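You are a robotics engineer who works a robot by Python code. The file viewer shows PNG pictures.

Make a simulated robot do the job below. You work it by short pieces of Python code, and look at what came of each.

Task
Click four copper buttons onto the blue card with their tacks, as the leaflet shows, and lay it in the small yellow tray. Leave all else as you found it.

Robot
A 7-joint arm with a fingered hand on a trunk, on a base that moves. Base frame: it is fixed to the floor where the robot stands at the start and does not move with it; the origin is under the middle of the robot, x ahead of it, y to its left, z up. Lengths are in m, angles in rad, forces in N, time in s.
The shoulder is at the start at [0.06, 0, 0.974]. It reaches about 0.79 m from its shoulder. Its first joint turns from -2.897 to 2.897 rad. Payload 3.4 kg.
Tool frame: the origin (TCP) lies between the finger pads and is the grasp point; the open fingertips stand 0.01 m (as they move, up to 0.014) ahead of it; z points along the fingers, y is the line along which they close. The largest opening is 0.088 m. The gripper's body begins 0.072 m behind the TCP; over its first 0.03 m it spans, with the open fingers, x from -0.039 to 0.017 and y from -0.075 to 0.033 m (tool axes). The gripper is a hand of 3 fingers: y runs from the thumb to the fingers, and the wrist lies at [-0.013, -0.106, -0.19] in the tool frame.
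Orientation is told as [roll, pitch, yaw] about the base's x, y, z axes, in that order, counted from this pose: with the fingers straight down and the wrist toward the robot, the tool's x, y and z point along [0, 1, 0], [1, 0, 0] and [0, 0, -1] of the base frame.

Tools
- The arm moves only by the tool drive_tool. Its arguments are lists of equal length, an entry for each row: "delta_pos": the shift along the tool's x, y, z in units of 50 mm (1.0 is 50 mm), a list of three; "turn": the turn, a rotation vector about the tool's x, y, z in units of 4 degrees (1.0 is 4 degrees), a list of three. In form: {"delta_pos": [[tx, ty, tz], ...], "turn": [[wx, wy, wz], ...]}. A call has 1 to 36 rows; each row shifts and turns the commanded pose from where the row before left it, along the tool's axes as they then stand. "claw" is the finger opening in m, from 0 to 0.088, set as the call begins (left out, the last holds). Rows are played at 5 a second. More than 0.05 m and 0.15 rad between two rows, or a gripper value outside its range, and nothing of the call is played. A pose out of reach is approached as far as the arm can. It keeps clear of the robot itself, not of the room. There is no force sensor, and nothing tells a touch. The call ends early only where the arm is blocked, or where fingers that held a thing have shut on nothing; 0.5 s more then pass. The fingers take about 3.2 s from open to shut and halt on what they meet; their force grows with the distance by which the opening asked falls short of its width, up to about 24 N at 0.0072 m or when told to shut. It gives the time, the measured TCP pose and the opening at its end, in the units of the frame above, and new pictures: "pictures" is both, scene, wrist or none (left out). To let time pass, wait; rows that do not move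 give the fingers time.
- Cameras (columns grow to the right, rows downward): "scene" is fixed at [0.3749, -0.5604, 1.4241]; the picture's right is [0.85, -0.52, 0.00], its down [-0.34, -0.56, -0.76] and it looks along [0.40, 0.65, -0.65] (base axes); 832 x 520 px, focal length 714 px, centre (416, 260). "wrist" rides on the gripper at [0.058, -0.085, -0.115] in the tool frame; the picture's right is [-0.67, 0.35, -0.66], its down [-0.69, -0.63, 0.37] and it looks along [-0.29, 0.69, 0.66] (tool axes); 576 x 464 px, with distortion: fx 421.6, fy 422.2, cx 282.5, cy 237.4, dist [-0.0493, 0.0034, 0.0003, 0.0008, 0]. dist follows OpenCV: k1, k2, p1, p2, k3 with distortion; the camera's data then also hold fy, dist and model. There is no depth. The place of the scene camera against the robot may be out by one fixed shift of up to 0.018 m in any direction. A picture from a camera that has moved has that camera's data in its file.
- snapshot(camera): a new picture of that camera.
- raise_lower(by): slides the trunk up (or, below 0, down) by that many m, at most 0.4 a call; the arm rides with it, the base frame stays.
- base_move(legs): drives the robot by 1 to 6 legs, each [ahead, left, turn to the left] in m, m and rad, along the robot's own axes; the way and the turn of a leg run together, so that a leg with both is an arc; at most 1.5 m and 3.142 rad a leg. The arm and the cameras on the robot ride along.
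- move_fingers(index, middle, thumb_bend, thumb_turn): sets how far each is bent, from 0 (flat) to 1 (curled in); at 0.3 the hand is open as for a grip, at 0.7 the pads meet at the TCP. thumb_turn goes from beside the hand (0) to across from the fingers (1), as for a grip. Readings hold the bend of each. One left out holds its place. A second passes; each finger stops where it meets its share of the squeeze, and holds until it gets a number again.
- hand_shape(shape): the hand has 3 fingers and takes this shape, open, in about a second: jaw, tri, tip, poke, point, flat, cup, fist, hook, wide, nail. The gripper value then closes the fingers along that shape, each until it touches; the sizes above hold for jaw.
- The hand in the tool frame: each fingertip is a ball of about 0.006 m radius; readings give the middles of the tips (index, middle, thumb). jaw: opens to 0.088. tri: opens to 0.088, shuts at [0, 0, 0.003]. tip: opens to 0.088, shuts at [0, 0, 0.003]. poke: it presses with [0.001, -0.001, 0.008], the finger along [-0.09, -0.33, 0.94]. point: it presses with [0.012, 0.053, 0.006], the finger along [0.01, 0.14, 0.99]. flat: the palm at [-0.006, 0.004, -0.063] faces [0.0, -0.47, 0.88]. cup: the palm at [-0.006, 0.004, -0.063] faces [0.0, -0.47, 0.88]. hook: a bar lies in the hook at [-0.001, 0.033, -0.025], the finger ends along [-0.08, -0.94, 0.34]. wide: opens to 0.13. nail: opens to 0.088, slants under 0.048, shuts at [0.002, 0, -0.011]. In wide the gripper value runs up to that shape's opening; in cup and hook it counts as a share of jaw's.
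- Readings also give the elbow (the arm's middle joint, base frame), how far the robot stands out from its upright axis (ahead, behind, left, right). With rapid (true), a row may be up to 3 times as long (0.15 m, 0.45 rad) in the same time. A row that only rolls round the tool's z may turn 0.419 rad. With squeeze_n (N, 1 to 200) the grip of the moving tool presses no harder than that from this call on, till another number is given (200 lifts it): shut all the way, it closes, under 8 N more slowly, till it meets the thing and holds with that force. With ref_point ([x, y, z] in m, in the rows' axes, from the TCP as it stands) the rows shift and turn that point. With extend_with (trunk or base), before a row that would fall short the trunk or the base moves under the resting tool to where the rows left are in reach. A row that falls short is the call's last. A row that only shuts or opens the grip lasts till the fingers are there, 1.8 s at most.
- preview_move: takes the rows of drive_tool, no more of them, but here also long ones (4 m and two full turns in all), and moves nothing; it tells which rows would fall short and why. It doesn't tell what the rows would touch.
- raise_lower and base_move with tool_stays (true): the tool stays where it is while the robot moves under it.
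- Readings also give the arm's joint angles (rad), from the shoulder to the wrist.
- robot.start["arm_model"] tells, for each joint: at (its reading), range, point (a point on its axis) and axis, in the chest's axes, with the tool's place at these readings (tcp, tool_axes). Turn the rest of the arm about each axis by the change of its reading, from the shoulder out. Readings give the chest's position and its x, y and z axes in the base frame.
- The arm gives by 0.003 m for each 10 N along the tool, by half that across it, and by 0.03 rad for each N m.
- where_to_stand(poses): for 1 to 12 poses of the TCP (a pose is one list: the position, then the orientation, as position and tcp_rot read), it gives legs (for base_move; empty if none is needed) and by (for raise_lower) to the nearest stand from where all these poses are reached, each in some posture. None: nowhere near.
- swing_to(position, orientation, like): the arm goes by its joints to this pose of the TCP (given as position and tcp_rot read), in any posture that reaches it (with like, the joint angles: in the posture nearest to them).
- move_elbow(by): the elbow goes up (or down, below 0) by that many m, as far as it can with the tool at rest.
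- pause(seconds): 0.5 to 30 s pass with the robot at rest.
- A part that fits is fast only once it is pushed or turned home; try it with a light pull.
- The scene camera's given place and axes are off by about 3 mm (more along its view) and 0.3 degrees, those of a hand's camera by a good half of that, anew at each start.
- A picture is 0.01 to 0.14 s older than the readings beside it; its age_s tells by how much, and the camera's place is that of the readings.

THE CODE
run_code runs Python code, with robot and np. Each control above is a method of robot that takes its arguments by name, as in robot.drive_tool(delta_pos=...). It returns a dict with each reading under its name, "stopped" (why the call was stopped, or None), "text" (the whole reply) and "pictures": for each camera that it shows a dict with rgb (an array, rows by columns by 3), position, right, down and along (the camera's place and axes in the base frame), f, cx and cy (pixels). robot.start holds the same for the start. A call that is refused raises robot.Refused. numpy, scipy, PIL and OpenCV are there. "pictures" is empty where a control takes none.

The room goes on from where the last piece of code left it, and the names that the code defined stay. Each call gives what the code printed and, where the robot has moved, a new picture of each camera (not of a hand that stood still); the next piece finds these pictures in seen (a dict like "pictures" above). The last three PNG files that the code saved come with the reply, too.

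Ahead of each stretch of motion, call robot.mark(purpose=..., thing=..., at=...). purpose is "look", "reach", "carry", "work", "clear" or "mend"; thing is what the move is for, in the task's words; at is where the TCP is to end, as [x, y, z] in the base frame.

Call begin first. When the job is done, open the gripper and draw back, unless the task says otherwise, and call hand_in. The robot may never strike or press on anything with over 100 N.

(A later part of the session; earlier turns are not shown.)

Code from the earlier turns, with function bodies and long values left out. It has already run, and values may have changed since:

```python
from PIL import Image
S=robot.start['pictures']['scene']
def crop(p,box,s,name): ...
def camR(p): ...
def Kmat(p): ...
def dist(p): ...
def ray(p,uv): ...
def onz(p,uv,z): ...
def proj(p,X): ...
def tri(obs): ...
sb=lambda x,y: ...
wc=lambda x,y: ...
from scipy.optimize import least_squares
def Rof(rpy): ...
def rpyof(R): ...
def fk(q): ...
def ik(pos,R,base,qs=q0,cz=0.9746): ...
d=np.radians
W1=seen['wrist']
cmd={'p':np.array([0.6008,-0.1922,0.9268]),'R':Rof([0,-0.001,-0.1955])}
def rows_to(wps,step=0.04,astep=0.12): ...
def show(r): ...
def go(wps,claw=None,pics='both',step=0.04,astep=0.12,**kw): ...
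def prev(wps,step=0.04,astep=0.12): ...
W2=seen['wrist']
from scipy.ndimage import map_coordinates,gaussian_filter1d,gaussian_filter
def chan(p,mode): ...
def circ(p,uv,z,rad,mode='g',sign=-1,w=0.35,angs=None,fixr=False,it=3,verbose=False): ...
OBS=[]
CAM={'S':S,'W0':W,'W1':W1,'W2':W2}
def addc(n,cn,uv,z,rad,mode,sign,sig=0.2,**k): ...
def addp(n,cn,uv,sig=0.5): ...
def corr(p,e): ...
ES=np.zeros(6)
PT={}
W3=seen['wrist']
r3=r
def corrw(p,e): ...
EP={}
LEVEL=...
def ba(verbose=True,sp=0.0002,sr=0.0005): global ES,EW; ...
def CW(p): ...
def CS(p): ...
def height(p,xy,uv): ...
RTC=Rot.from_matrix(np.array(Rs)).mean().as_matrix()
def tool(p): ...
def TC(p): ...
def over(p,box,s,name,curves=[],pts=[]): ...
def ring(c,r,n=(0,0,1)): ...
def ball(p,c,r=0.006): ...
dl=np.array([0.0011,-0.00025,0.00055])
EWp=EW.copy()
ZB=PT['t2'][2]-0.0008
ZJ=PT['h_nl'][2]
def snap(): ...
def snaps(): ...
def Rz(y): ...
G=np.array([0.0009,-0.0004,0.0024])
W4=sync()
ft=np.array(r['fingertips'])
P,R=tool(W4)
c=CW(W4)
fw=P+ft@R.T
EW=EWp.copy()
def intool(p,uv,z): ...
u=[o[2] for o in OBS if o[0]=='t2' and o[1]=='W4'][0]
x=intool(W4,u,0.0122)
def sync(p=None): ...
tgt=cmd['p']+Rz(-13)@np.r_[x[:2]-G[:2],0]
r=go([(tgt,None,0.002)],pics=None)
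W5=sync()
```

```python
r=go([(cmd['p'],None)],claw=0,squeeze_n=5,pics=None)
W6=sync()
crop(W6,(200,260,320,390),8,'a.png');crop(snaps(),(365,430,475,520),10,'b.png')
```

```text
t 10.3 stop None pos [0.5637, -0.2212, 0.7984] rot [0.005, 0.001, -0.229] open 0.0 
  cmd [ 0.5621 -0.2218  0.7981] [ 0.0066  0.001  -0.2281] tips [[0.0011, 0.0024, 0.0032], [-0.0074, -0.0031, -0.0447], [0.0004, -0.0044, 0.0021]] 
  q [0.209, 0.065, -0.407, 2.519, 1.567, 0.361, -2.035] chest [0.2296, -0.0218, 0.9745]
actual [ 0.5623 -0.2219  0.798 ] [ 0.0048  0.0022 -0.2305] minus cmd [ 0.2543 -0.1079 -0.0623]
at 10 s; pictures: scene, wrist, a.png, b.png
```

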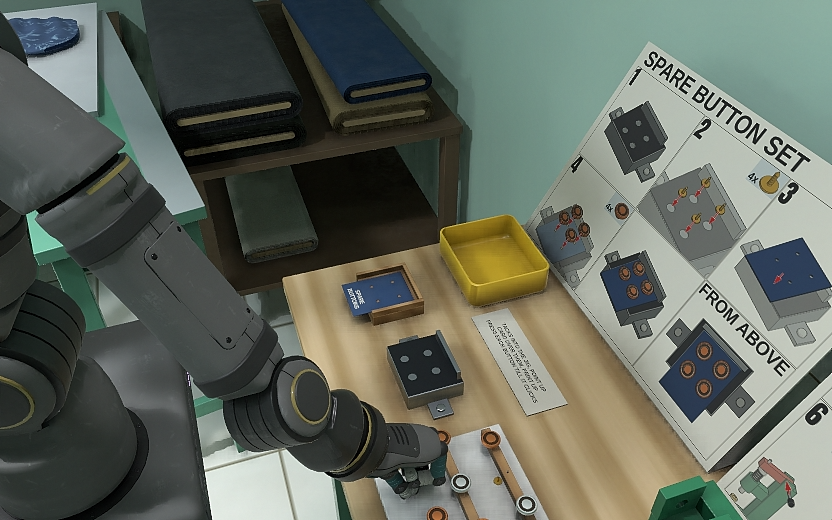

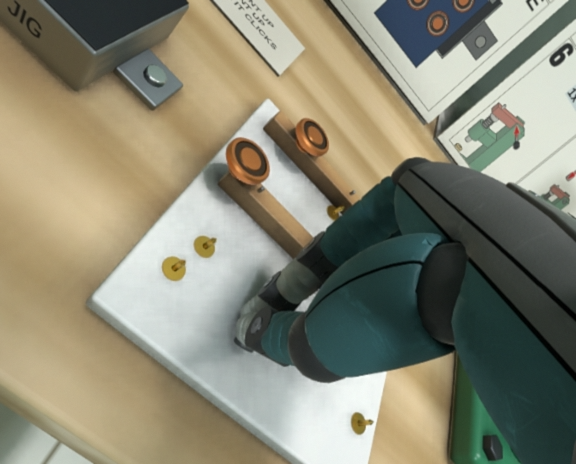

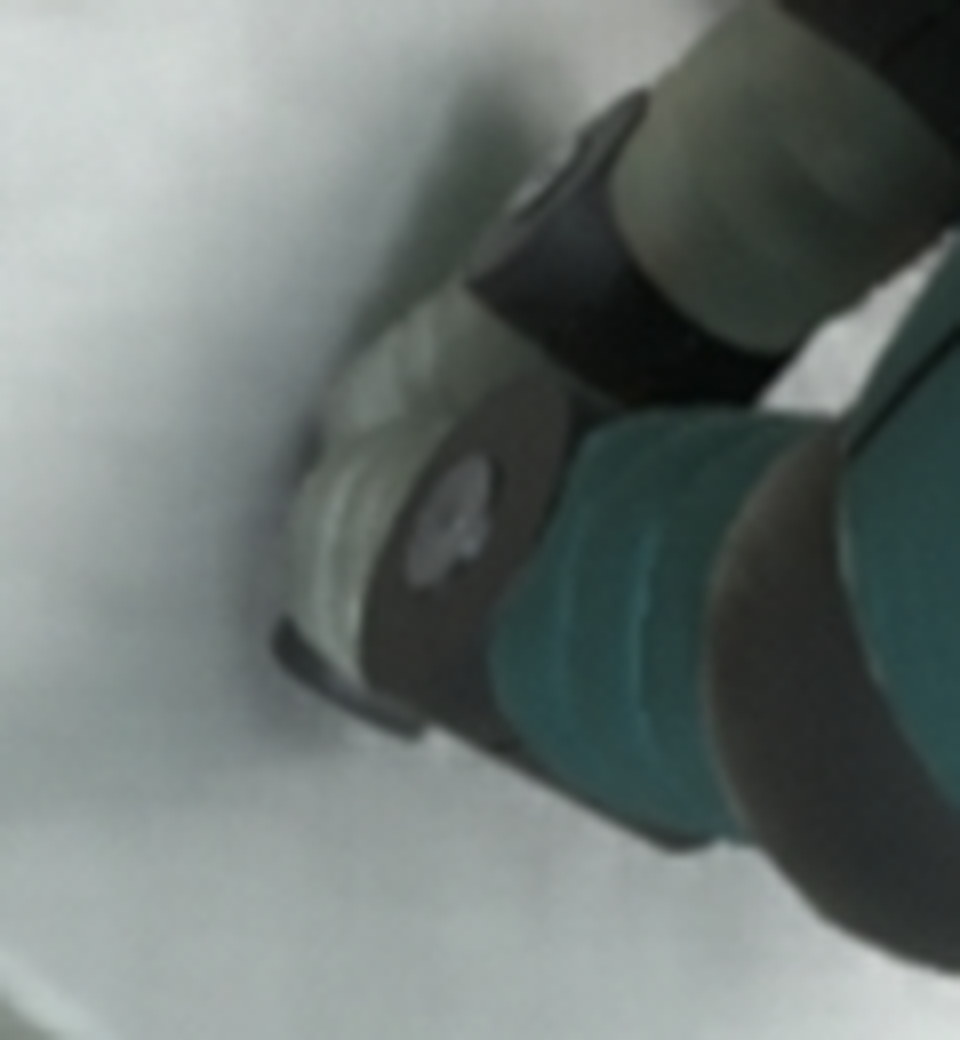

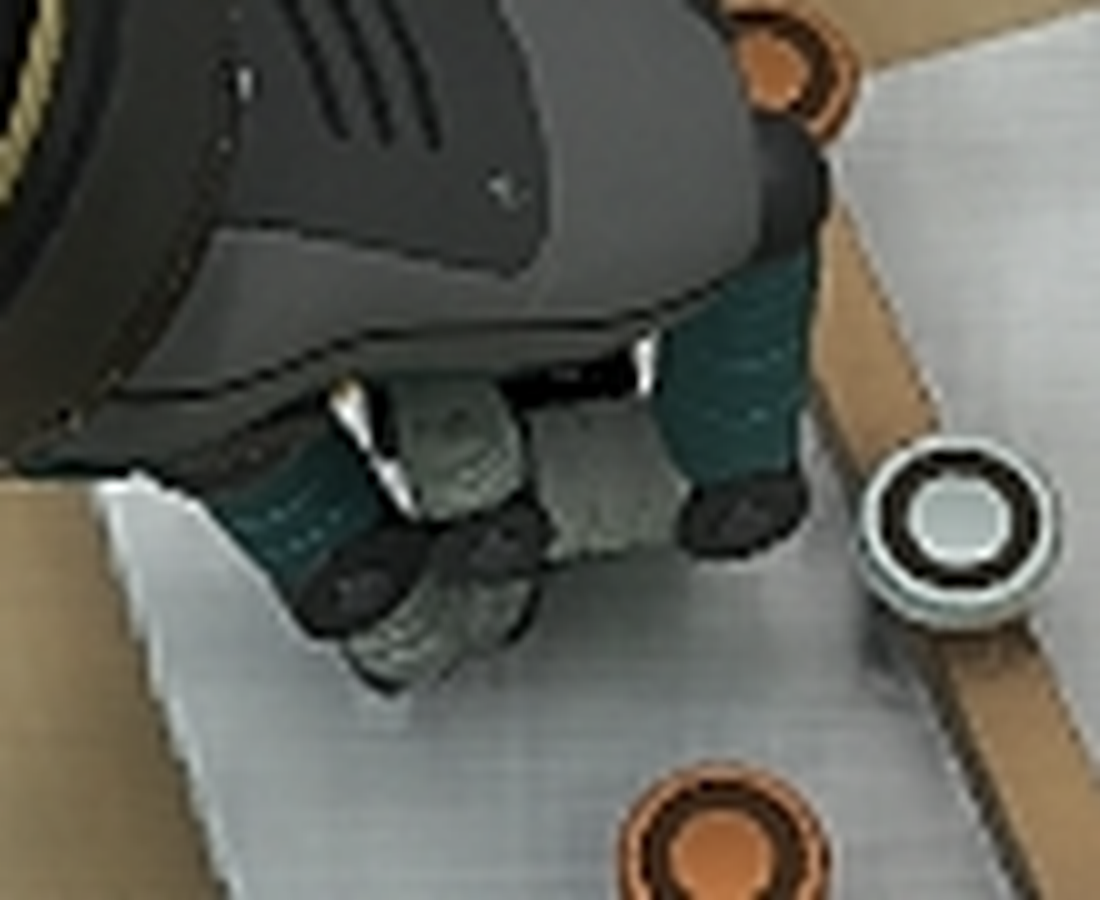

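```python
u,c,_=circ(CW(W6),(174,268),.789,.0045,'b',1,verbose=True)
u,c1,_=circ(CW(W6),(204.5,246),.789,.0045,'b',1,verbose=True)
T2=c.copy();print(np.degrees(np.arctan2(*(c1-c)[[1,0]])))
p0=cmd['p']
for y in (-75,-103):
    prev([(p0+[0,0,0.02],None),((c[0],c[1],0.82),y),((0.665,-0.11,0.83),y),((0.645,-0.254,0.80),y),((0.64,0.05,0.81),y)],step=0.05,astep=.15)
# rail geometry
w2=lambda x,y:(40+x/4.5-.5,100+y/4.5-.5)
c2=CW(W2)
a=onz(c2,w2(481,152),.7878);b=onz(c2,w2(1052,714),.7878);print('far rail foot',a,b,'t3 dist',np.cross((b-a)[:2]/np.linalg.norm((b-a)[:2]),(onz(c2,w2(768,473),.7886)-a)[:2]),height(c2,a,w2(516,115)))
a=onz(c2,w2(236,363),.7878);b=onz(c2,w2(918,973),.7878);print('near rail foot',a,b)
# fence
c1_=CW(W1);w1=lambda x,y:(x/7-.5,110+y/7-.5)
a=onz(c1_,w1(55,172),.8033);b=onz(c1_,w1(680,748),.8033);print('fence',a,b,np.cross((b-a)[:2]/np.linalg.norm((b-a)[:2]),(onz(c1_,w1(350,705),.8033)-a)[:2]),height(c1_,b,w1(718,700)))
```

```text
c [ 0.5685 -0.1875  0.789 ] r 4.5 n 72 mad 0.057
   c [ 0.5832 -0.1952  0.789 ] r 4.47 n 72 mad 0.062
-27.50264667473346
22 would fall short: row 3, 4, 5, 6, 7, 20, 21, 22 (row 3: joint 4 at its end (1 is at the shoulder); short by 0.003 m and 0.07 rad; another posture of the arm reaches the last pose; with extend_with the robot looks for a place from which the rows are in reach)
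fingertips at the last pose, as now bent (base frame): [[0.641, 0.048, 0.806], [0.632, 0.052, 0.853], [0.639, 0.054, 0.807]]
25 would fall short: row 4, 5, 7 (row 4: joint 4 at its end (1 is at the shoulder); short by 0.003 m and 0.087 rad; another posture of the arm reaches the last pose; with extend_with the robot looks for a place from which the rows are in reach)
fingertips at the last pose, as now bent (base frame): [[0.64, 0.048, 0.807], [0.633, 0.056, 0.854], [0.64, 0.055, 0.808]]
far rail foot [ 0.6654 -0.2007  0.7878] [ 0.6411 -0.3102  0.7878] t3 dist -0.005954630153714875 (np.float64(0.7973), array([-0.5, -0.4]))
near rail foot [ 0.6155 -0.1903  0.7878] [ 0.5918 -0.2996  0.7878]
fence [ 0.6912 -0.0691  0.8033] [ 0.6772 -0.1352  0.8033] -0.017954122915237312 (np.float64(0.813), array([0.3, 0.3]))
at 10 s; pictures: scene, wrist
```

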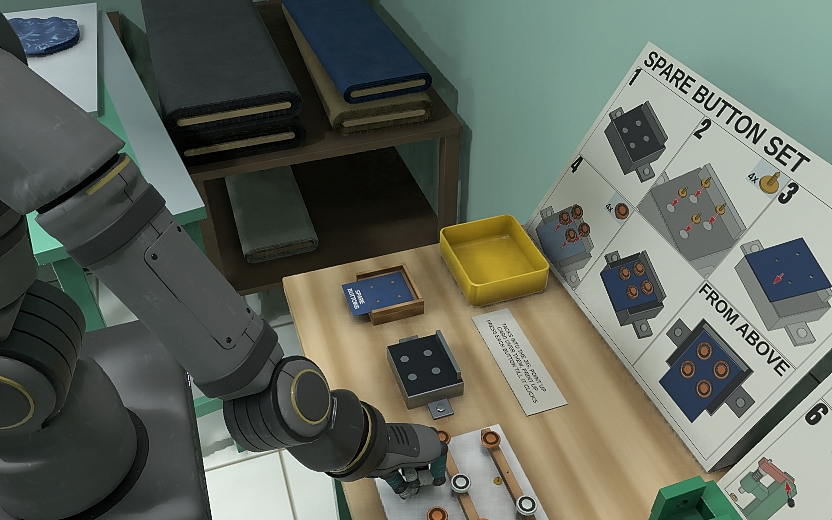

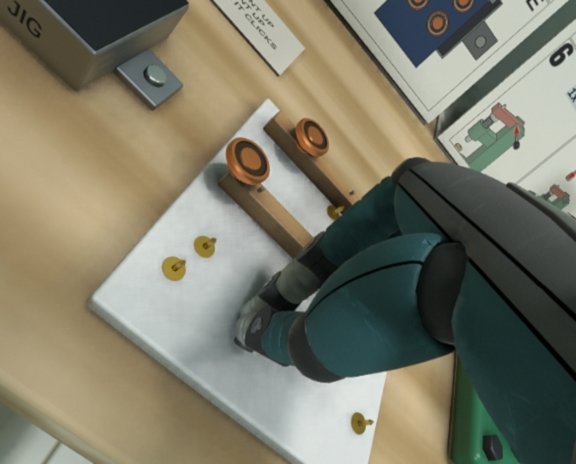

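```python
T1=c1.copy()
wps=[(p0+[0.004,0,0.025],-13,0.025),((0.585,-0.21,0.86),-45),((0.585,-0.2,0.85),-80),((T1[0],T1[1],0.822),-103)]
prev(wps,astep=.15)
dp,tn,_,_=rows_to(wps,astep=.145)
if 'fall short' not in robot.preview_move(delta_pos=dp,turn=tn)['text'].split('\n')[0][:20]:
    robot.mark(purpose='mend',thing='tack',at=[T1[0],T1[1],0.798])
    r=go(wps,claw=0.0015,astep=.145,pics=None);W7=sync();print(r['bend'])
    crop(W7,(170,240,330,400),7,'a.png')
```

```text
14 every row is in reach
fingertips at the last pose, as now bent (base frame): [[0.584, -0.198, 0.819], [0.577, -0.19, 0.866], [0.584, -0.191, 0.82]]
t 13.8 stop None pos [0.584, -0.1944, 0.8207] rot [-0.006, -0.002, -1.793] open 0.0 
  cmd [ 0.5832 -0.1952  0.822 ] [ 0.      0.     -1.7977] tips [[0.0017, 0.0035, 0.0031], [-0.0077, -0.0036, -0.045], [0.0002, -0.0043, 0.0015]] 
  q [1.864, -0.852, 1.688, 2.236, 0.295, 0.747, 1.288] chest [0.23, -0.0214, 0.9745]
actual [ 0.5838 -0.1933  0.8206] [-0.0054  0.0008 -1.7947] minus cmd [ 0.5656  1.8623 -1.3527]
[0.69, 0.97, 0.71, 1.0]
at 14 s; pictures: scene, wrist, a.png
```

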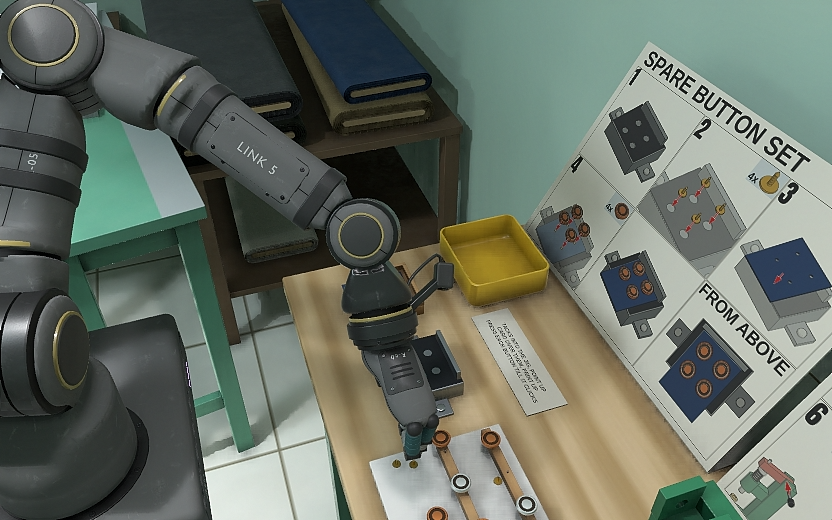

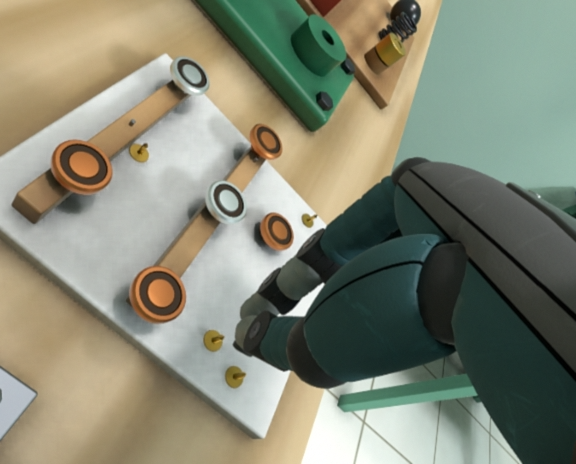

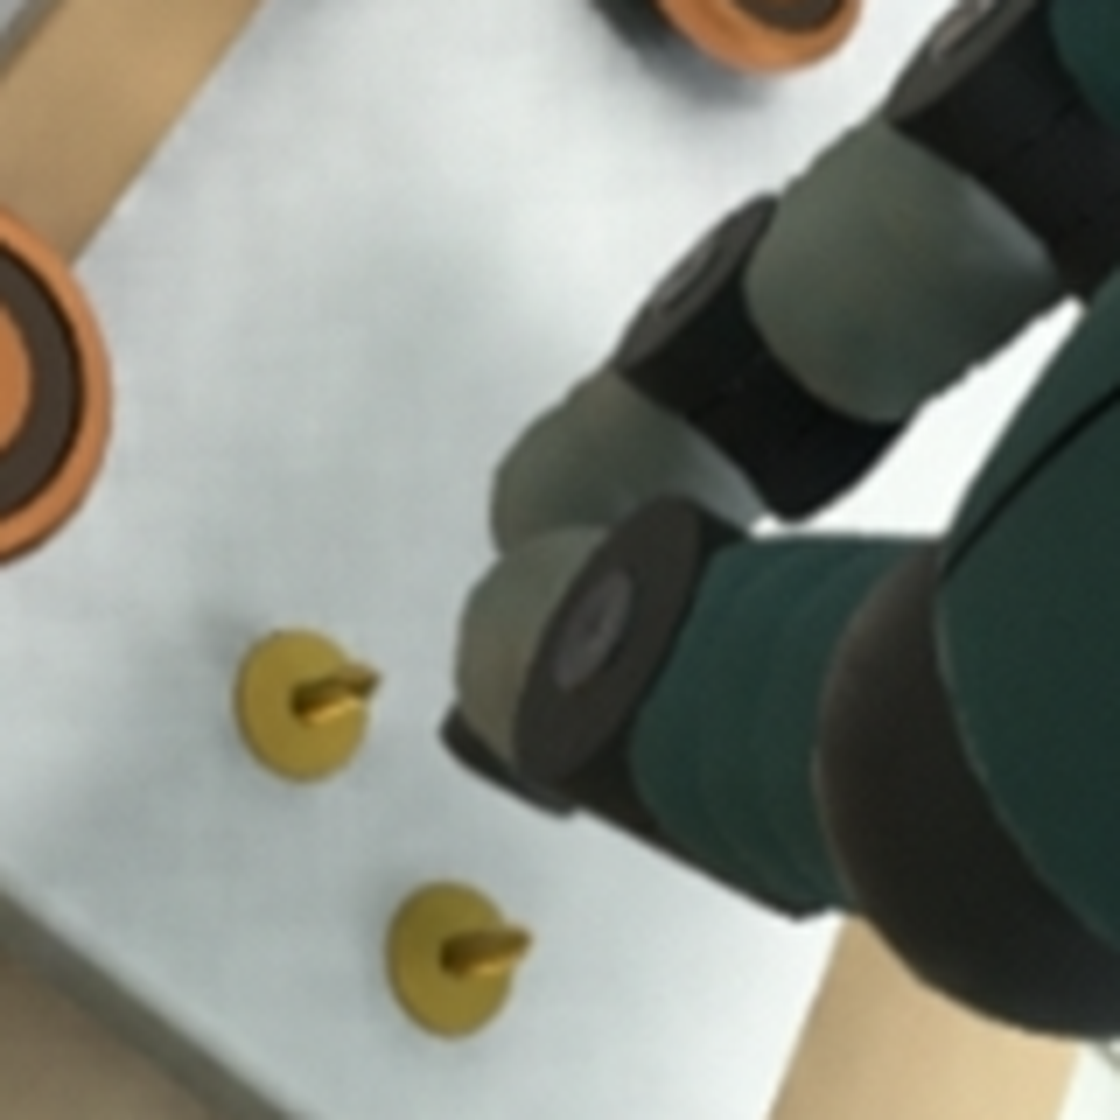

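```python
CAM['W7']=W7;r7=r;S7=seen['scene'];CAM['W6']=W6;CAM['S7']=S7
for n,uv in dict(t1=(213,340),t2b=(234,376.5),t3=(138.5,152),t4=(308,220)).items():addc(n,'W7',uv,.789,.0045,'b',1)
for n,uv in dict(b1=(159.5,293),b2=(83,163),b3=(279,230),b4=(268,140),s1=(228,200),s2=(191,73.5)).items():addc(n,'W7',uv,.798 if n=='b3' else .808,.005,'r',-1,w=.3)
for n,uv in dict(t1=(204.5,246),t2b=(174,268),t4=(358.5,423)).items():addc(n,'W6',uv,.789,.0045,'b',1)
for n,uv in dict(b1=(250,159),b2=(314,135)).items():addc(n,'W6',uv,.808,.005,'r',-1,w=.3)
addc('t2b','S7',(396,464),.781,.0045,'b',1)
LEVEL[0].append('t2b');LEVEL[2].append('b4')
ba(sp=0.0005,sr=0.0015)
r=go([(cmd['p'],None)],claw=0.003,pics=None);print(r['bend'])
```

```text
t1 W7   c [ 0.5843 -0.1908  0.789 ] r 4.49 n 72 mad 0.05
t2b W7   c [ 0.5699 -0.1813  0.789 ] r 4.47 n 72 mad 0.06
t3 W7   c [ 0.6462 -0.2501  0.789 ] r 4.58 n 72 mad 0.054
t4 W7   c [ 0.5499 -0.2822  0.789 ] r 4.49 n 72 mad 0.118
b1 W7   c [ 0.6183 -0.1885  0.808 ] r 4.84 n 72 mad 0.001
b2 W7   c [ 0.6609 -0.2156  0.808 ] r 4.83 n 72 mad 0.039
b3 W7   c [ 0.5721 -0.2545  0.798 ] r 4.93 n 72 mad 0.047
b4 W7   c [ 0.5988 -0.2911  0.808 ] r 4.97 n 72 mad 0.051
s1 W7   c [ 0.6072 -0.2413  0.808 ] r 4.92 n 72 mad 0.046
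s2 W7   c [ 0.6468 -0.292   0.808 ] r 5.13 n 72 mad 0.097
t1 W6   c [ 0.5811 -0.1945  0.789 ] r 4.45 n 72 mad 0.101
t2b W6   c [ 0.5664 -0.1869  0.789 ] r 4.48 n 72 mad 0.055
t4 W6   c [ 0.5464 -0.2866  0.789 ] r 4.53 n 72 mad 0.128
b1 W6   c [ 0.6149 -0.1921  0.808 ] r 4.92 n 72 mad 0.049
b2 W6   c [ 0.6574 -0.2195  0.808 ] r 5.02 n 72 mad 0.06
t2b S7   c [ 0.5789 -0.1863  0.781 ] r 4.56 n 72 mad 0.101
cost 84.36497381760654 EW [-0.0001 -0.0016  0.0006  0.0009 -0.0002  0.0022] [0.0011 0.0008 0.0011 0.0019 0.0015 0.002 ] 
ES [-0.0079 -0.0005  0.0048 -0.0003 -0.0023 -0.0024] [0.0022 0.0023 0.0028 0.0023 0.003  0.0024]
W0 [ 0.0006 -0.0002 -0.0003  0.0001  0.0009  0.0004]
W1 [ 0.0001  0.0007  0.0001  0.001  -0.0006 -0.0001]
W2 [-0.0002 -0.0002  0.0002  0.0001  0.0006 -0.0012]
W3 [-0.0004 -0.0003 -0.0003 -0.0002  0.0009 -0.0006]
W4 [-0.0002 -0.0007  0.0004 -0.0009 -0.0004  0.0005]
W6 [ 0.0009  0.0006 -0.0004  0.0005 -0.0008  0.0002]
W7 [-0.     -0.0001  0.0003 -0.0009  0.0003  0.001 ]
b1 [ 0.6187 -0.1913  0.807 ] [0.0004 0.0004 0.0017] [0.1, 0.13, 0.11, 0.08, 0.06, 0.18, 0.36]
b2 [ 0.6618 -0.2189  0.807 ] [0.0005 0.0005 0.0017] [0.07, 0.03, 0.05, 0.06, 0.13, 0.03, 0.07]
b3 [ 0.5719 -0.2582  0.7969] [0.0005 0.0005 0.0017] [0.09, 0.04, 0.03]
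board [ 0.5476 -0.1664  0.7852] [0.0006 0.0005 0.0019] [0.6, 0.56, 0.44, 0.5]
board_fl [ 0.6889 -0.1973  0.7874] [0.0008 0.0006 0.0018] [0.06, 0.58, 0.53, 1.16, 0.08]
card_nl [0.639  0.0775 0.7974] [0.0013 0.0014 0.002 ] [0.23, 0.14]
card_nr [0.6272 0.0205 0.7964] [0.0011 0.0011 0.0019] [0.24, 0.16]
ch_fl [0.699  0.0495 0.7964] [0.0012 0.0013 0.0018] [0.21, 0.15]
ch_fr [0.693  0.0223 0.7964] [0.0011 0.0012 0.0018] [0.17, 0.15]
ch_nl [0.6715 0.0557 0.7964] [0.0012 0.0013 0.0018] [0.06, 0.03]
ch_nr [0.6654 0.0284 0.7964] [0.0011 0.0012 0.0018] [0.19, 0.22]
h_fl [ 0.6703 -0.0827  0.8021] [0.0007 0.0007 0.0017] [0.02, 0.07, 0.03]
h_fr [ 0.6643 -0.1101  0.8021] [0.0006 0.0006 0.0017] [0.11, 0.04, 0.04, 0.01]
h_nl [ 0.6428 -0.0767  0.8021] [0.0007 0.0007 0.0017] [0.02, 0.02]
h_nr [ 0.6368 -0.1041  0.8021] [0.0006 0.0006 0.0017] [0.09, 0.06, 0.09, 0.07]
note_fl [ 0.8075 -0.055   0.7811] [0.0013 0.001  0.0018] [0.32, 0.48, 0.23]
note_fr [ 0.7741 -0.212   0.7811] [0.0011 0.0007 0.0018] [0.59, 0.28, 0.34, 0.64, 1.17]
note_nl [ 0.7589 -0.0451  0.7811] [0.0011 0.001  0.0018] [0.24, 0.58, 0.28]
note_nr [ 0.7252 -0.2014  0.7811] [0.0009 0.0006 0.0018] [0.28, 0.2, 0.49, 0.25, 0.11]
s1 [ 0.6074 -0.2449  0.807 ] [0.0004 0.0005 0.0017] [0.08, 0.09, 0.06]
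s2 [ 0.6475 -0.2968  0.8069] [0.0006 0.0006 0.0017] [0.13, 0.25, 0.32]
t1 [ 0.5844 -0.1935  0.7879] [0.0004 0.0004 0.0017] [0.14, 0.2, 0.1, 0.04, 0.08, 0.25, 0.42]
t2 [ 0.5633 -0.2198  0.7878] [0.0004 0.0005 0.0017] [0.11, 0.09, 0.03, 0.15]
t2b [ 0.5696 -0.185   0.7878] [0.0005 0.0005 0.0017] [2.28, 2.26, 0.82]
t3 [ 0.6469 -0.2537  0.7878] [0.0005 0.0005 0.0017] [0.08, 0.1, 0.02, 0.06, 0.11]
t4 [ 0.5495 -0.286   0.7878] [0.0005 0.0006 0.0017] [0.19, 0.03, 0.06, 0.3, 0.15]
t 15.7 stop None pos [0.5844, -0.1956, 0.822] rot [-0.006, -0.002, -1.795] open 0.0039 
  cmd [ 0.5838 -0.1933  0.8206] [ 0.      0.     -1.7977] tips [[0.0007, 0.0083, 0.0029], [-0.0067, -0.0029, -0.0395], [-0.0001, -0.0096, 0.0031]] 
  q [1.861, -0.85, 1.681, 2.236, 0.291, 0.749, 1.285] chest [0.23, -0.0214, 0.9745]
[0.67, 0.93, 0.68, 1.0]
at 16 s; pictures: scene, wrist
```

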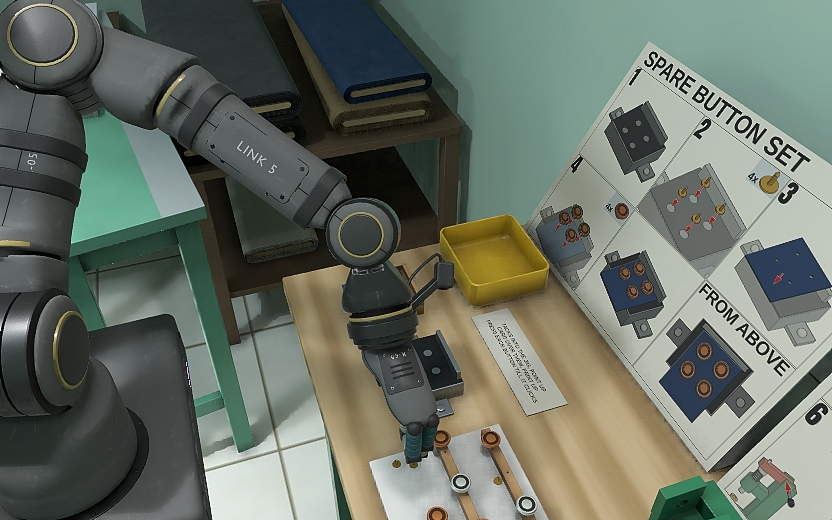

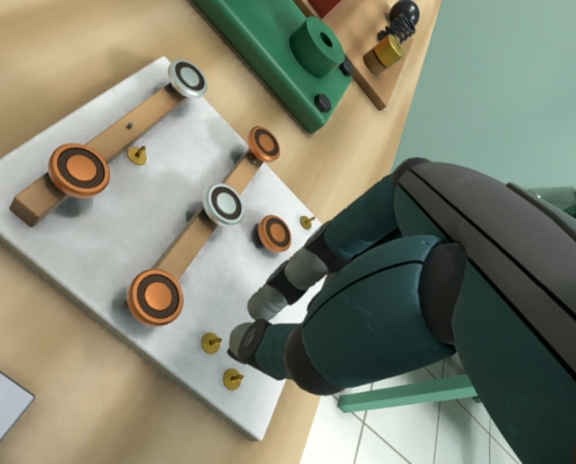

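```python
W8=seen['wrist'];r8=r
OBS[:]=[o for o in OBS if not(o[0]=='t2b' and o[1]=='W6')]
r=robot.move_fingers(index=0.695,thumb_bend=0.695);show(r);print(r['bend'],r['shape'])
W9=snap();print(tool(W8)[0],tool(W9)[0])
def strip(ps,box,s,name):
    ims=[np.array(Image.fromarray(p['rgb']).crop(box).resize((int((box[2]-box[0])*s),int((box[3]-box[1])*s)),Image.BICUBIC)) for p in ps]
    Image.fromarray(np.hstack(ims)).save(name)
strip([W7,W8,W9],(220,280,290,370),7,'a.png')
```

```text
t 16.6 stop None pos [0.5844, -0.1956, 0.822] rot [-0.006, -0.002, -1.795] open 0.0001 
  cmd [ 0.5838 -0.1933  0.8206] [ 0.      0.     -1.7977] tips [[0.0013, 0.0078, 0.0028], [-0.0067, -0.0029, -0.0395], [-0.0002, -0.0077, 0.0029]] 
  q [1.861, -0.85, 1.681, 2.236, 0.291, 0.749, 1.285] chest [0.23, -0.0214, 0.9745]
[0.68, 0.93, 0.69, 1.0] fingers
[ 0.5844 -0.1945  0.8236] [ 0.5844 -0.1944  0.8237]
at 17 s; pictures: scene, wrist, a.png
```

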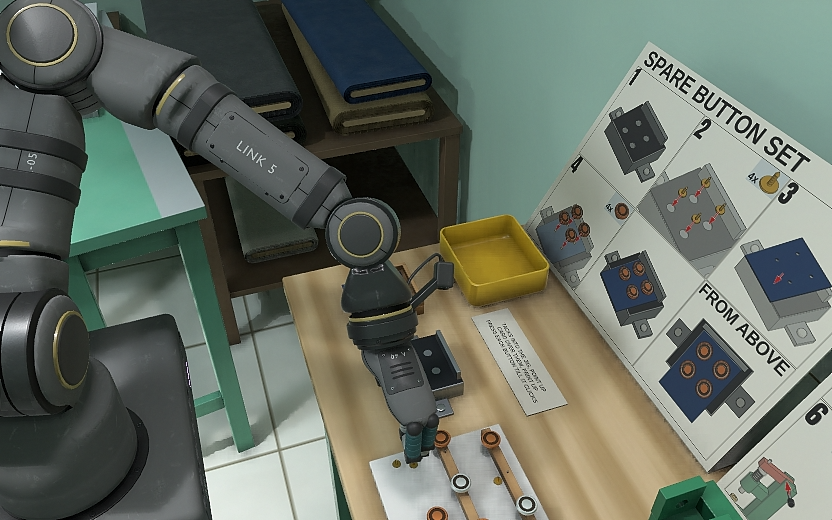

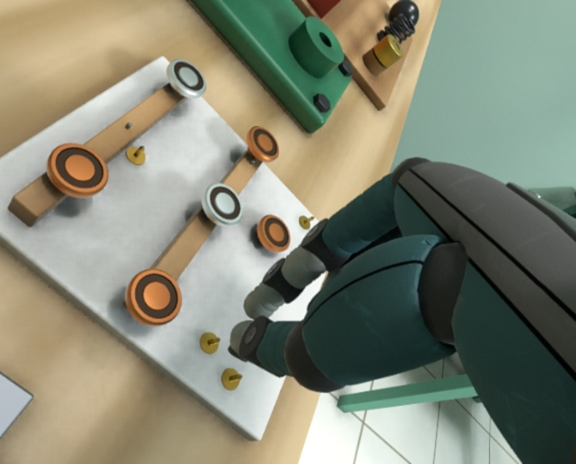

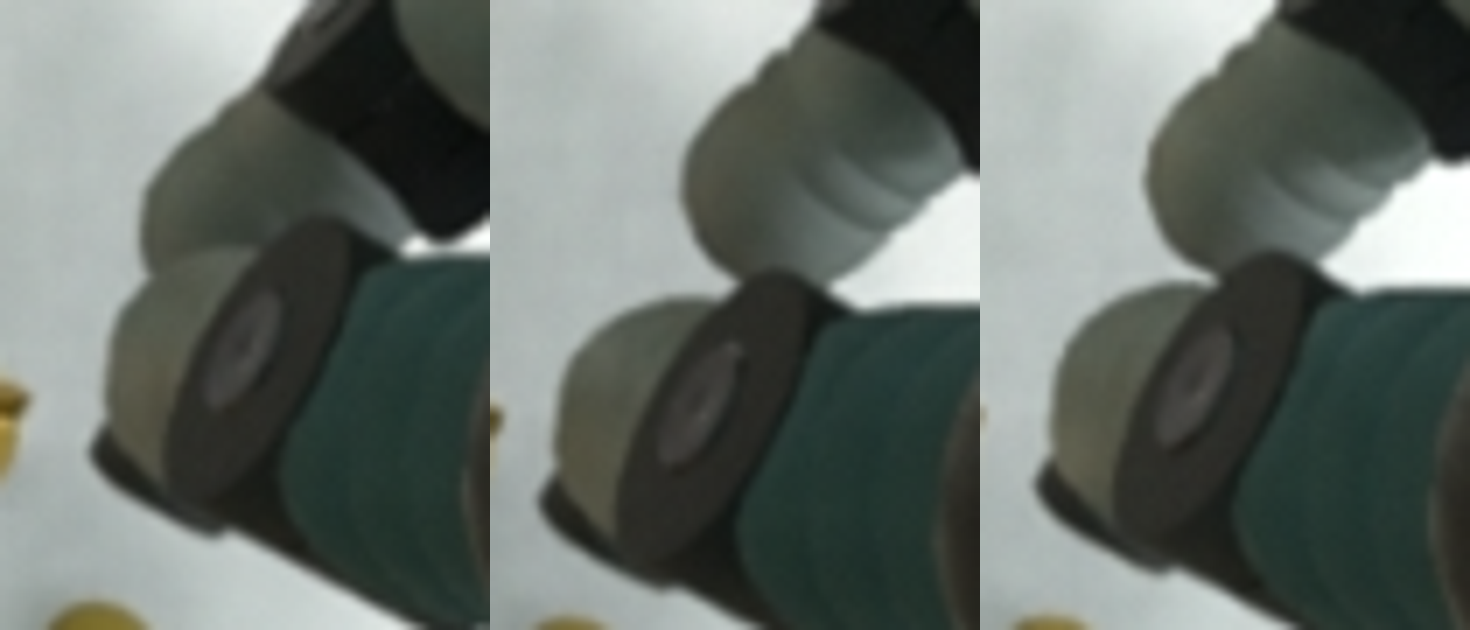

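```python
def fitball(p,c0,a0,a1,r0=0.006,fixr=None):
    t=TC(p);I=chan(p,'g');uv0=proj(t,c0);P=[]
    for a in np.radians(np.linspace(a0,a1,30)):
        rs=np.linspace(8,25,86);q=uv0+rs[:,None]*[np.cos(a),np.sin(a)]
        v=map_coordinates(I,[q[:,1],q[:,0]],order=1);g=gaussian_filter1d(v,3,order=1,mode='nearest');P.append(q[g.argmax()])
    D=np.array([ray(t,u)[1] for u in P]);L=np.linalg.norm(np.array(c0)-t['position'])
    def f(x):
        dd=ray(t,x[:2])[1];return np.linalg.norm(np.cross(D,dd),axis=1)*L*1e3-(fixr or x[2])
    s=least_squares(f,[*uv0,6],loss='cauchy',f_scale=.1,diff_step=1e-4);uv=s.x[:2];o,dd=ray(t,uv)
    return uv,round(s.x[2],2),o+dd*L,onz(t,uv,0.003)
for nm,p,rr in [('W3',W3,r3),('W7',W7,r7),('W8',W8,r8),('W9',W9,r)]:
    ft=np.array(rr['fingertips'])
    print(nm,'I',ft[0],*fitball(p,ft[0],*{'W3':(60,190),'W7':(170,220)}.get(nm,(115,215)),fixr=5.7 if nm=='W7' else None))
    print(nm,'T',ft[2],*fitball(p,ft[2],170,255 if nm!='W7' else 215,fixr=6.3 if nm=='W7' else None))
# true commanded pose
```

```text
W3 I [0.0014 0.0136 0.0024] [268.6831 294.71  ] 5.77 [0.0019 0.0132 0.003 ] [0.0019 0.0132 0.003 ]
W3 T [ 0.0004 -0.0148  0.0018] [239.5709 354.8188] 6.38 [ 0.0016 -0.0149  0.0024] [ 0.0013 -0.0145  0.003 ]
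W7 I [0.0017 0.0035 0.0031] [254.9493 312.5902] 6.0 [0.0031 0.0034 0.0039] [0.0035 0.0027 0.003 ]
W7 T [ 0.0002 -0.0043  0.0015] [252.414  332.8904] 6.0 [ 0.001  -0.005   0.0024] [ 0.0007 -0.0045  0.003 ]
W8 I [0.0007 0.0083 0.0029] [261.6895 306.212 ] 5.56 [0.0018 0.0077 0.0039] [0.0023 0.0069 0.003 ]
W8 T [-0.0001 -0.0096  0.0031] [246.7743 340.7438] 6.37 [ 0.0013 -0.0085  0.0031] [ 0.0013 -0.0085  0.003 ]
W9 I [0.0013 0.0078 0.0028] [258.3445 304.8483] 5.65 [0.0032 0.0072 0.0042] [0.0038 0.0063 0.003 ]
W9 T [-0.0002 -0.0077  0.0029] [247.3163 338.2293] 6.28 [ 0.0014 -0.0073  0.0034] [ 0.0016 -0.0076  0.003 ]
at 17 s; pictures: none, as the robot has not moved
```

```python
EW[:3]+=RTC.T@np.array([0,0,-0.0007]);ES[:3]+=camR(S).T@np.array([0,0,0.0007])
for n in PT:PT[n]=PT[n]+[0,0,0.0007]
EWp=EW.copy();ESp=ES.copy();MAP=dict(PT)
MAP['b4']=onz(corrw(CW(W7),EP['W7']),[o[2] for o in OBS if o[0]=='b4'][0],MAP['b1'][2]);print(MAP['b4'])
ZB=0.7877;ZJ=0.8027
KIND={'t':(.0045,'b',1,.35),'b':(.005,'r',-1,.3),'s':(.005,'r',-1,.3),'h':(.0048,'g',-1,.35)}
def loc(p,names,extra=[],verbose=True):
    c=CW(p);uv=[];X=[]
    for n in names:
        rad,mode,sg,w=KIND[n[0]];u,_,rr=circ(c,proj(c,MAP[n]),MAP[n][2],rad,mode,sg,w=w,it=4)
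        if abs(rr-rad)<.0005:uv.append(u);X.append(MAP[n])
        else:print('skip',n,rr)
    for x,u in extra:X.append(x);uv.append(u)
    X=np.array(X);uv=np.array(uv)
    s=least_squares(lambda e:np.r_[(proj(corrw(c,e),X).reshape(-1,2)-uv).ravel()/.2,e[:3]/.0005,e[3:]/.0012],np.zeros(6),x_scale=1e-3,loss='soft_l1',f_scale=2)
    q=corrw(c,s.x);t=TC(p);R=camR(q)@camR(t).T;P=q['position']-R@t['position']
    if verbose:print('loc',P,rpyof(R),'res',(np.linalg.norm(s.fun[:-6].reshape(-1,2),axis=1)*.2).round(2),'minus cmd',((P-cmd['p'])*1e3).round(2))
    return q,P,R
for p in (W7,W8,W9):q,P,R=loc(p,['t1','t2b','t3','t4','b1','b2','b3','s1'])
ft=np.array(r['fingertips'])
I=fitball(W9,ft[0],115,215)[3];T=fitball(W9,ft[2],170,255)[3];G=T+(I-T)*.523;print(I,T,G)
cmd['p']=P.copy()
r=robot.move_fingers(index=0.655,thumb_bend=0.655);print(r['fingertips'],r['bend'])
tgt=np.r_[MAP['t1'][:2],ZB+0.0070]-Rz(-103)@G
r=go([(tgt+[0,0,0.008],None,0.01),(tgt,None,0.003),(tgt,None),(tgt,None)],pics=None)
W10=snap();q,P,R=loc(W10,['t3','b1','b2','s1','b4'])
ft=np.array(r['fingertips'])
print('I',fitball(W10,ft[0],115,215),'\nT',fitball(W10,ft[2],170,255),'\ntack',R.T@(MAP['t1']-P))
over(TC(W10),(200,260,320,390),8,'a.png',[ring(R.T@(MAP['t1']-P),.0045)],[G])
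```

```text
[ 0.5988 -0.2954  0.8077]
loc [ 0.5838 -0.1936  0.821 ] [-0.0061  0.0005 -1.7939] res [0.25 2.29 0.01 0.22 0.21 0.09 0.1  0.  ] minus cmd [-0.   -0.33  0.33]
loc [ 0.5838 -0.1945  0.8222] [-0.005  -0.0018 -1.7938] res [0.23 2.2  0.04 0.29 0.18 0.05 0.07 0.05] minus cmd [-0.03 -1.15  1.56]
loc [ 0.5834 -0.1944  0.8227] [-0.0052 -0.0022 -1.7938] res [0.29 2.2  0.09 0.18 0.18 0.04 0.12 0.04] minus cmd [-0.44 -1.12  2.02]
[0.0036 0.0067 0.003 ] [ 0.0012 -0.0071  0.003 ] [0.0024 0.0001 0.003 ]
[[0.005, 0.0111, 0.003], [-0.0067, -0.0029, -0.0395], [-0.0003, -0.0119, 0.0029]] [0.65, 0.93, 0.65, 1.0]
t 19.4 stop None pos [0.5821, -0.1941, 0.7987] rot [-0.005, -0.002, -1.795] open 0.0093 
  cmd [ 0.582  -0.1929  0.7977] [ 0.      0.     -1.7977] tips [[0.005, 0.0111, 0.003], [-0.0067, -0.0029, -0.0395], [-0.0009, -0.012, 0.0018]] 
  q [1.904, -0.878, 1.766, 2.253, 0.333, 0.686, 1.304] chest [0.2299, -0.0213, 0.9746]
loc [ 0.5819 -0.1925  0.7981] [-0.0035 -0.0004 -1.7936] res [0.16 0.12 0.13 0.06 0.2 ] minus cmd [-0.13  0.44  0.41]
I (array([258.8845, 286.3145]), np.float64(7.43), array([0.0071, 0.013 , 0.0024]), array([0.0069, 0.0135, 0.003 ])) 
T (array([291.2197, 373.8367]), np.float64(20.6), array([-0.0151, -0.0123, -0.0064]), array([-0.0215, -0.0061,  0.003 ])) 
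tack [0.0027 0.0005 0.0095]
at 19 s; pictures: scene, wrist, a.png
```

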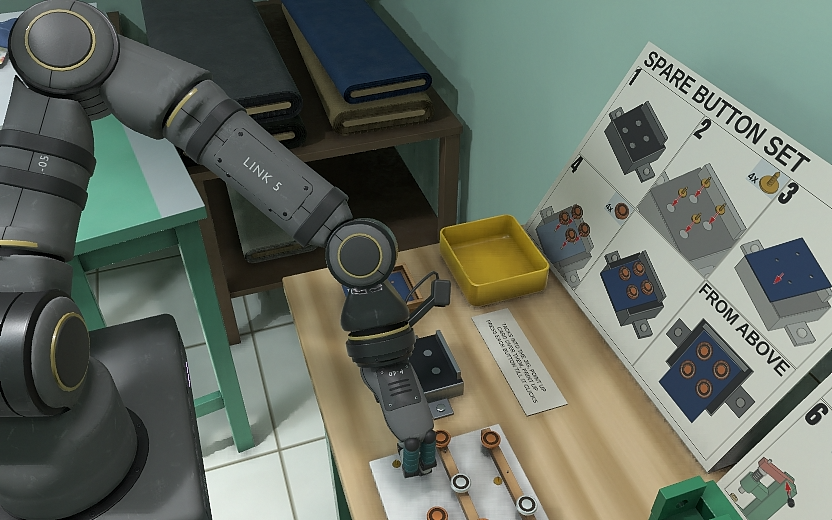

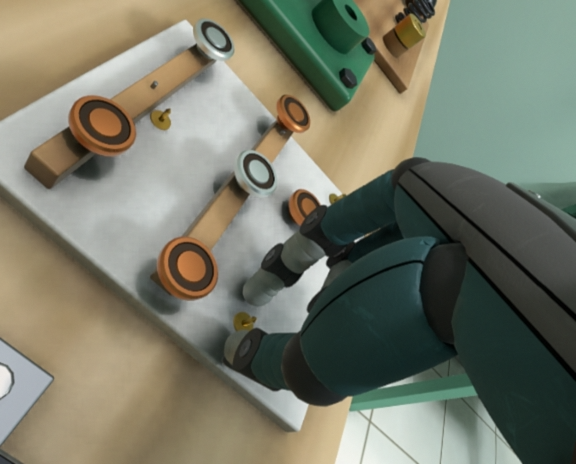

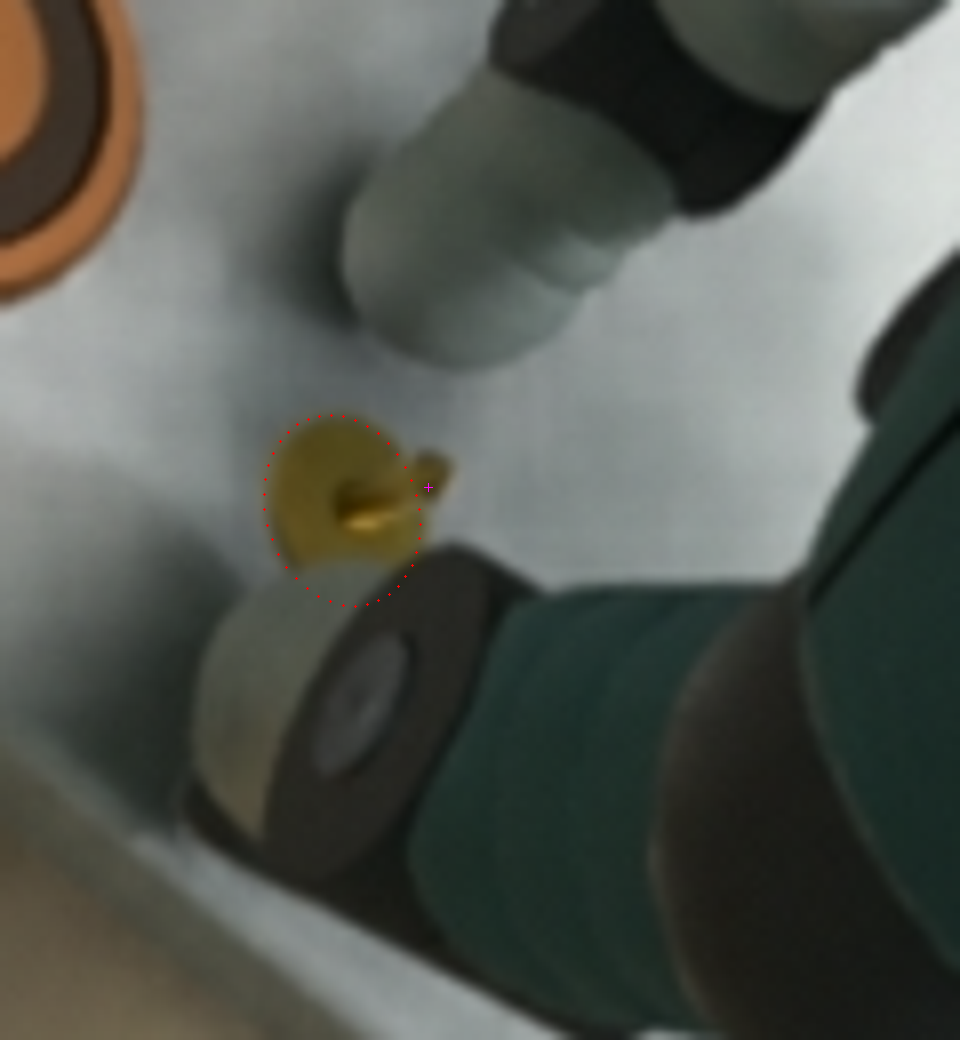

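```python
cmd['p']=P.copy()
tgt=P+Rz(-103)@np.array([0.0012,0.0003,0.0004])
r=go([(tgt,None),(tgt,None)],claw=0.0065,pics=None);print(r['shape'],r['bend'])
W11=snap();q,P,R=loc(W11,['t3','b1','b2','s1','b4']);print('tack',R.T@(MAP['t1']-P))
t=TC(W11)
over(t,(200,260,320,390),8,'a.png',[ring(R.T@(MAP['t1']-P),.0045),ball(t,[.0018,.0088,.003],.0057),ball(t,[.001,-.0098,.003],.00635)],[])
```

```text
t 20.4 stop None pos [0.5822, -0.1944, 0.798] rot [-0.005, -0.002, -1.795] open 0.0102 
  cmd [ 0.583  -0.193   0.7977] [ 0.      0.     -1.7977] tips [[0.0021, 0.0055, 0.0024], [-0.0069, -0.0023, -0.0452], [-0.0002, -0.0071, 0.0002]] 
  q [1.911, -0.88, 1.773, 2.248, 0.335, 0.686, 1.304] chest [0.2286, -0.0222, 0.9731]
tip [0.71, 0.97, 0.67, 1.0]
loc [ 0.583  -0.1926  0.797 ] [-0.0033 -0.0005 -1.7939] res [0.21 0.02 0.14 0.15 0.15] minus cmd [-0.04  0.42 -0.76]
tack [0.0016 0.0006 0.0083]
at 20 s; pictures: scene, wrist, a.png
```

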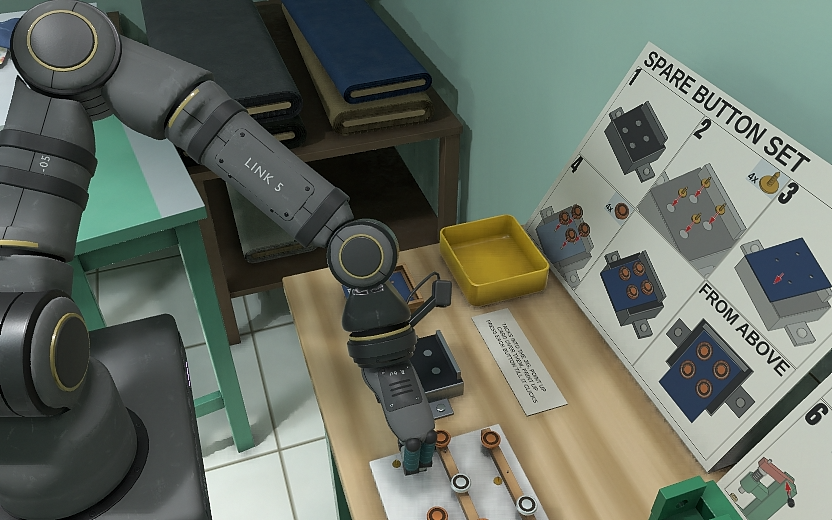

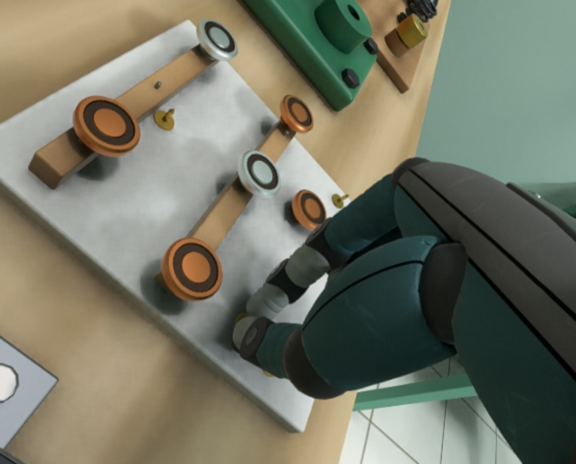

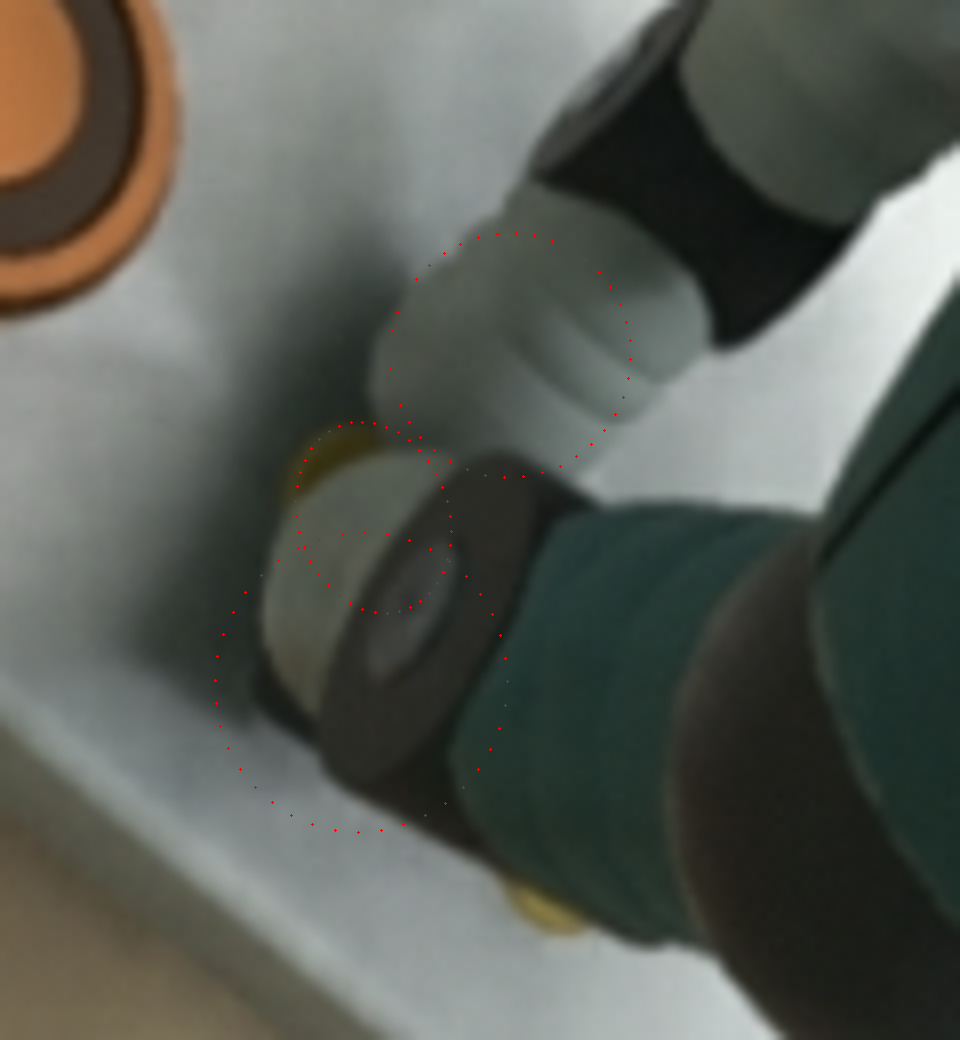

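```python
cmd['p']=P.copy()
robot.mark(purpose='carry',thing='tack',at=[0.669,-0.082,0.812])
r=go([(P+[0,0,0.004],None,0.002),(P+[0,0,0.036],None,0.008)],pics=None);print(r['shape'],r['bend'])
W12=snap()
strip([W11,W12],(215,285,285,365),10,'a.png');crop(snaps(),(365,410,475,500),10,'b.png')
```

```text
t 22.1 stop None pos [0.5839, -0.1937, 0.833] rot [-0.006, -0.002, -1.795] open 0.0101 
  cmd [ 0.583  -0.1926  0.833 ] [ 0.      0.     -1.7977] tips [[0.0021, 0.0055, 0.0024], [-0.0069, -0.0025, -0.0471], [0.0012, -0.0062, 0.0013]] 
  q [1.834, -0.826, 1.649, 2.229, 0.255, 0.777, 1.3] chest [0.2288, -0.0224, 0.9731]
tip [0.71, 0.99, 0.67, 1.0]
at 22 s; pictures: scene, wrist, a.png, b.png
```

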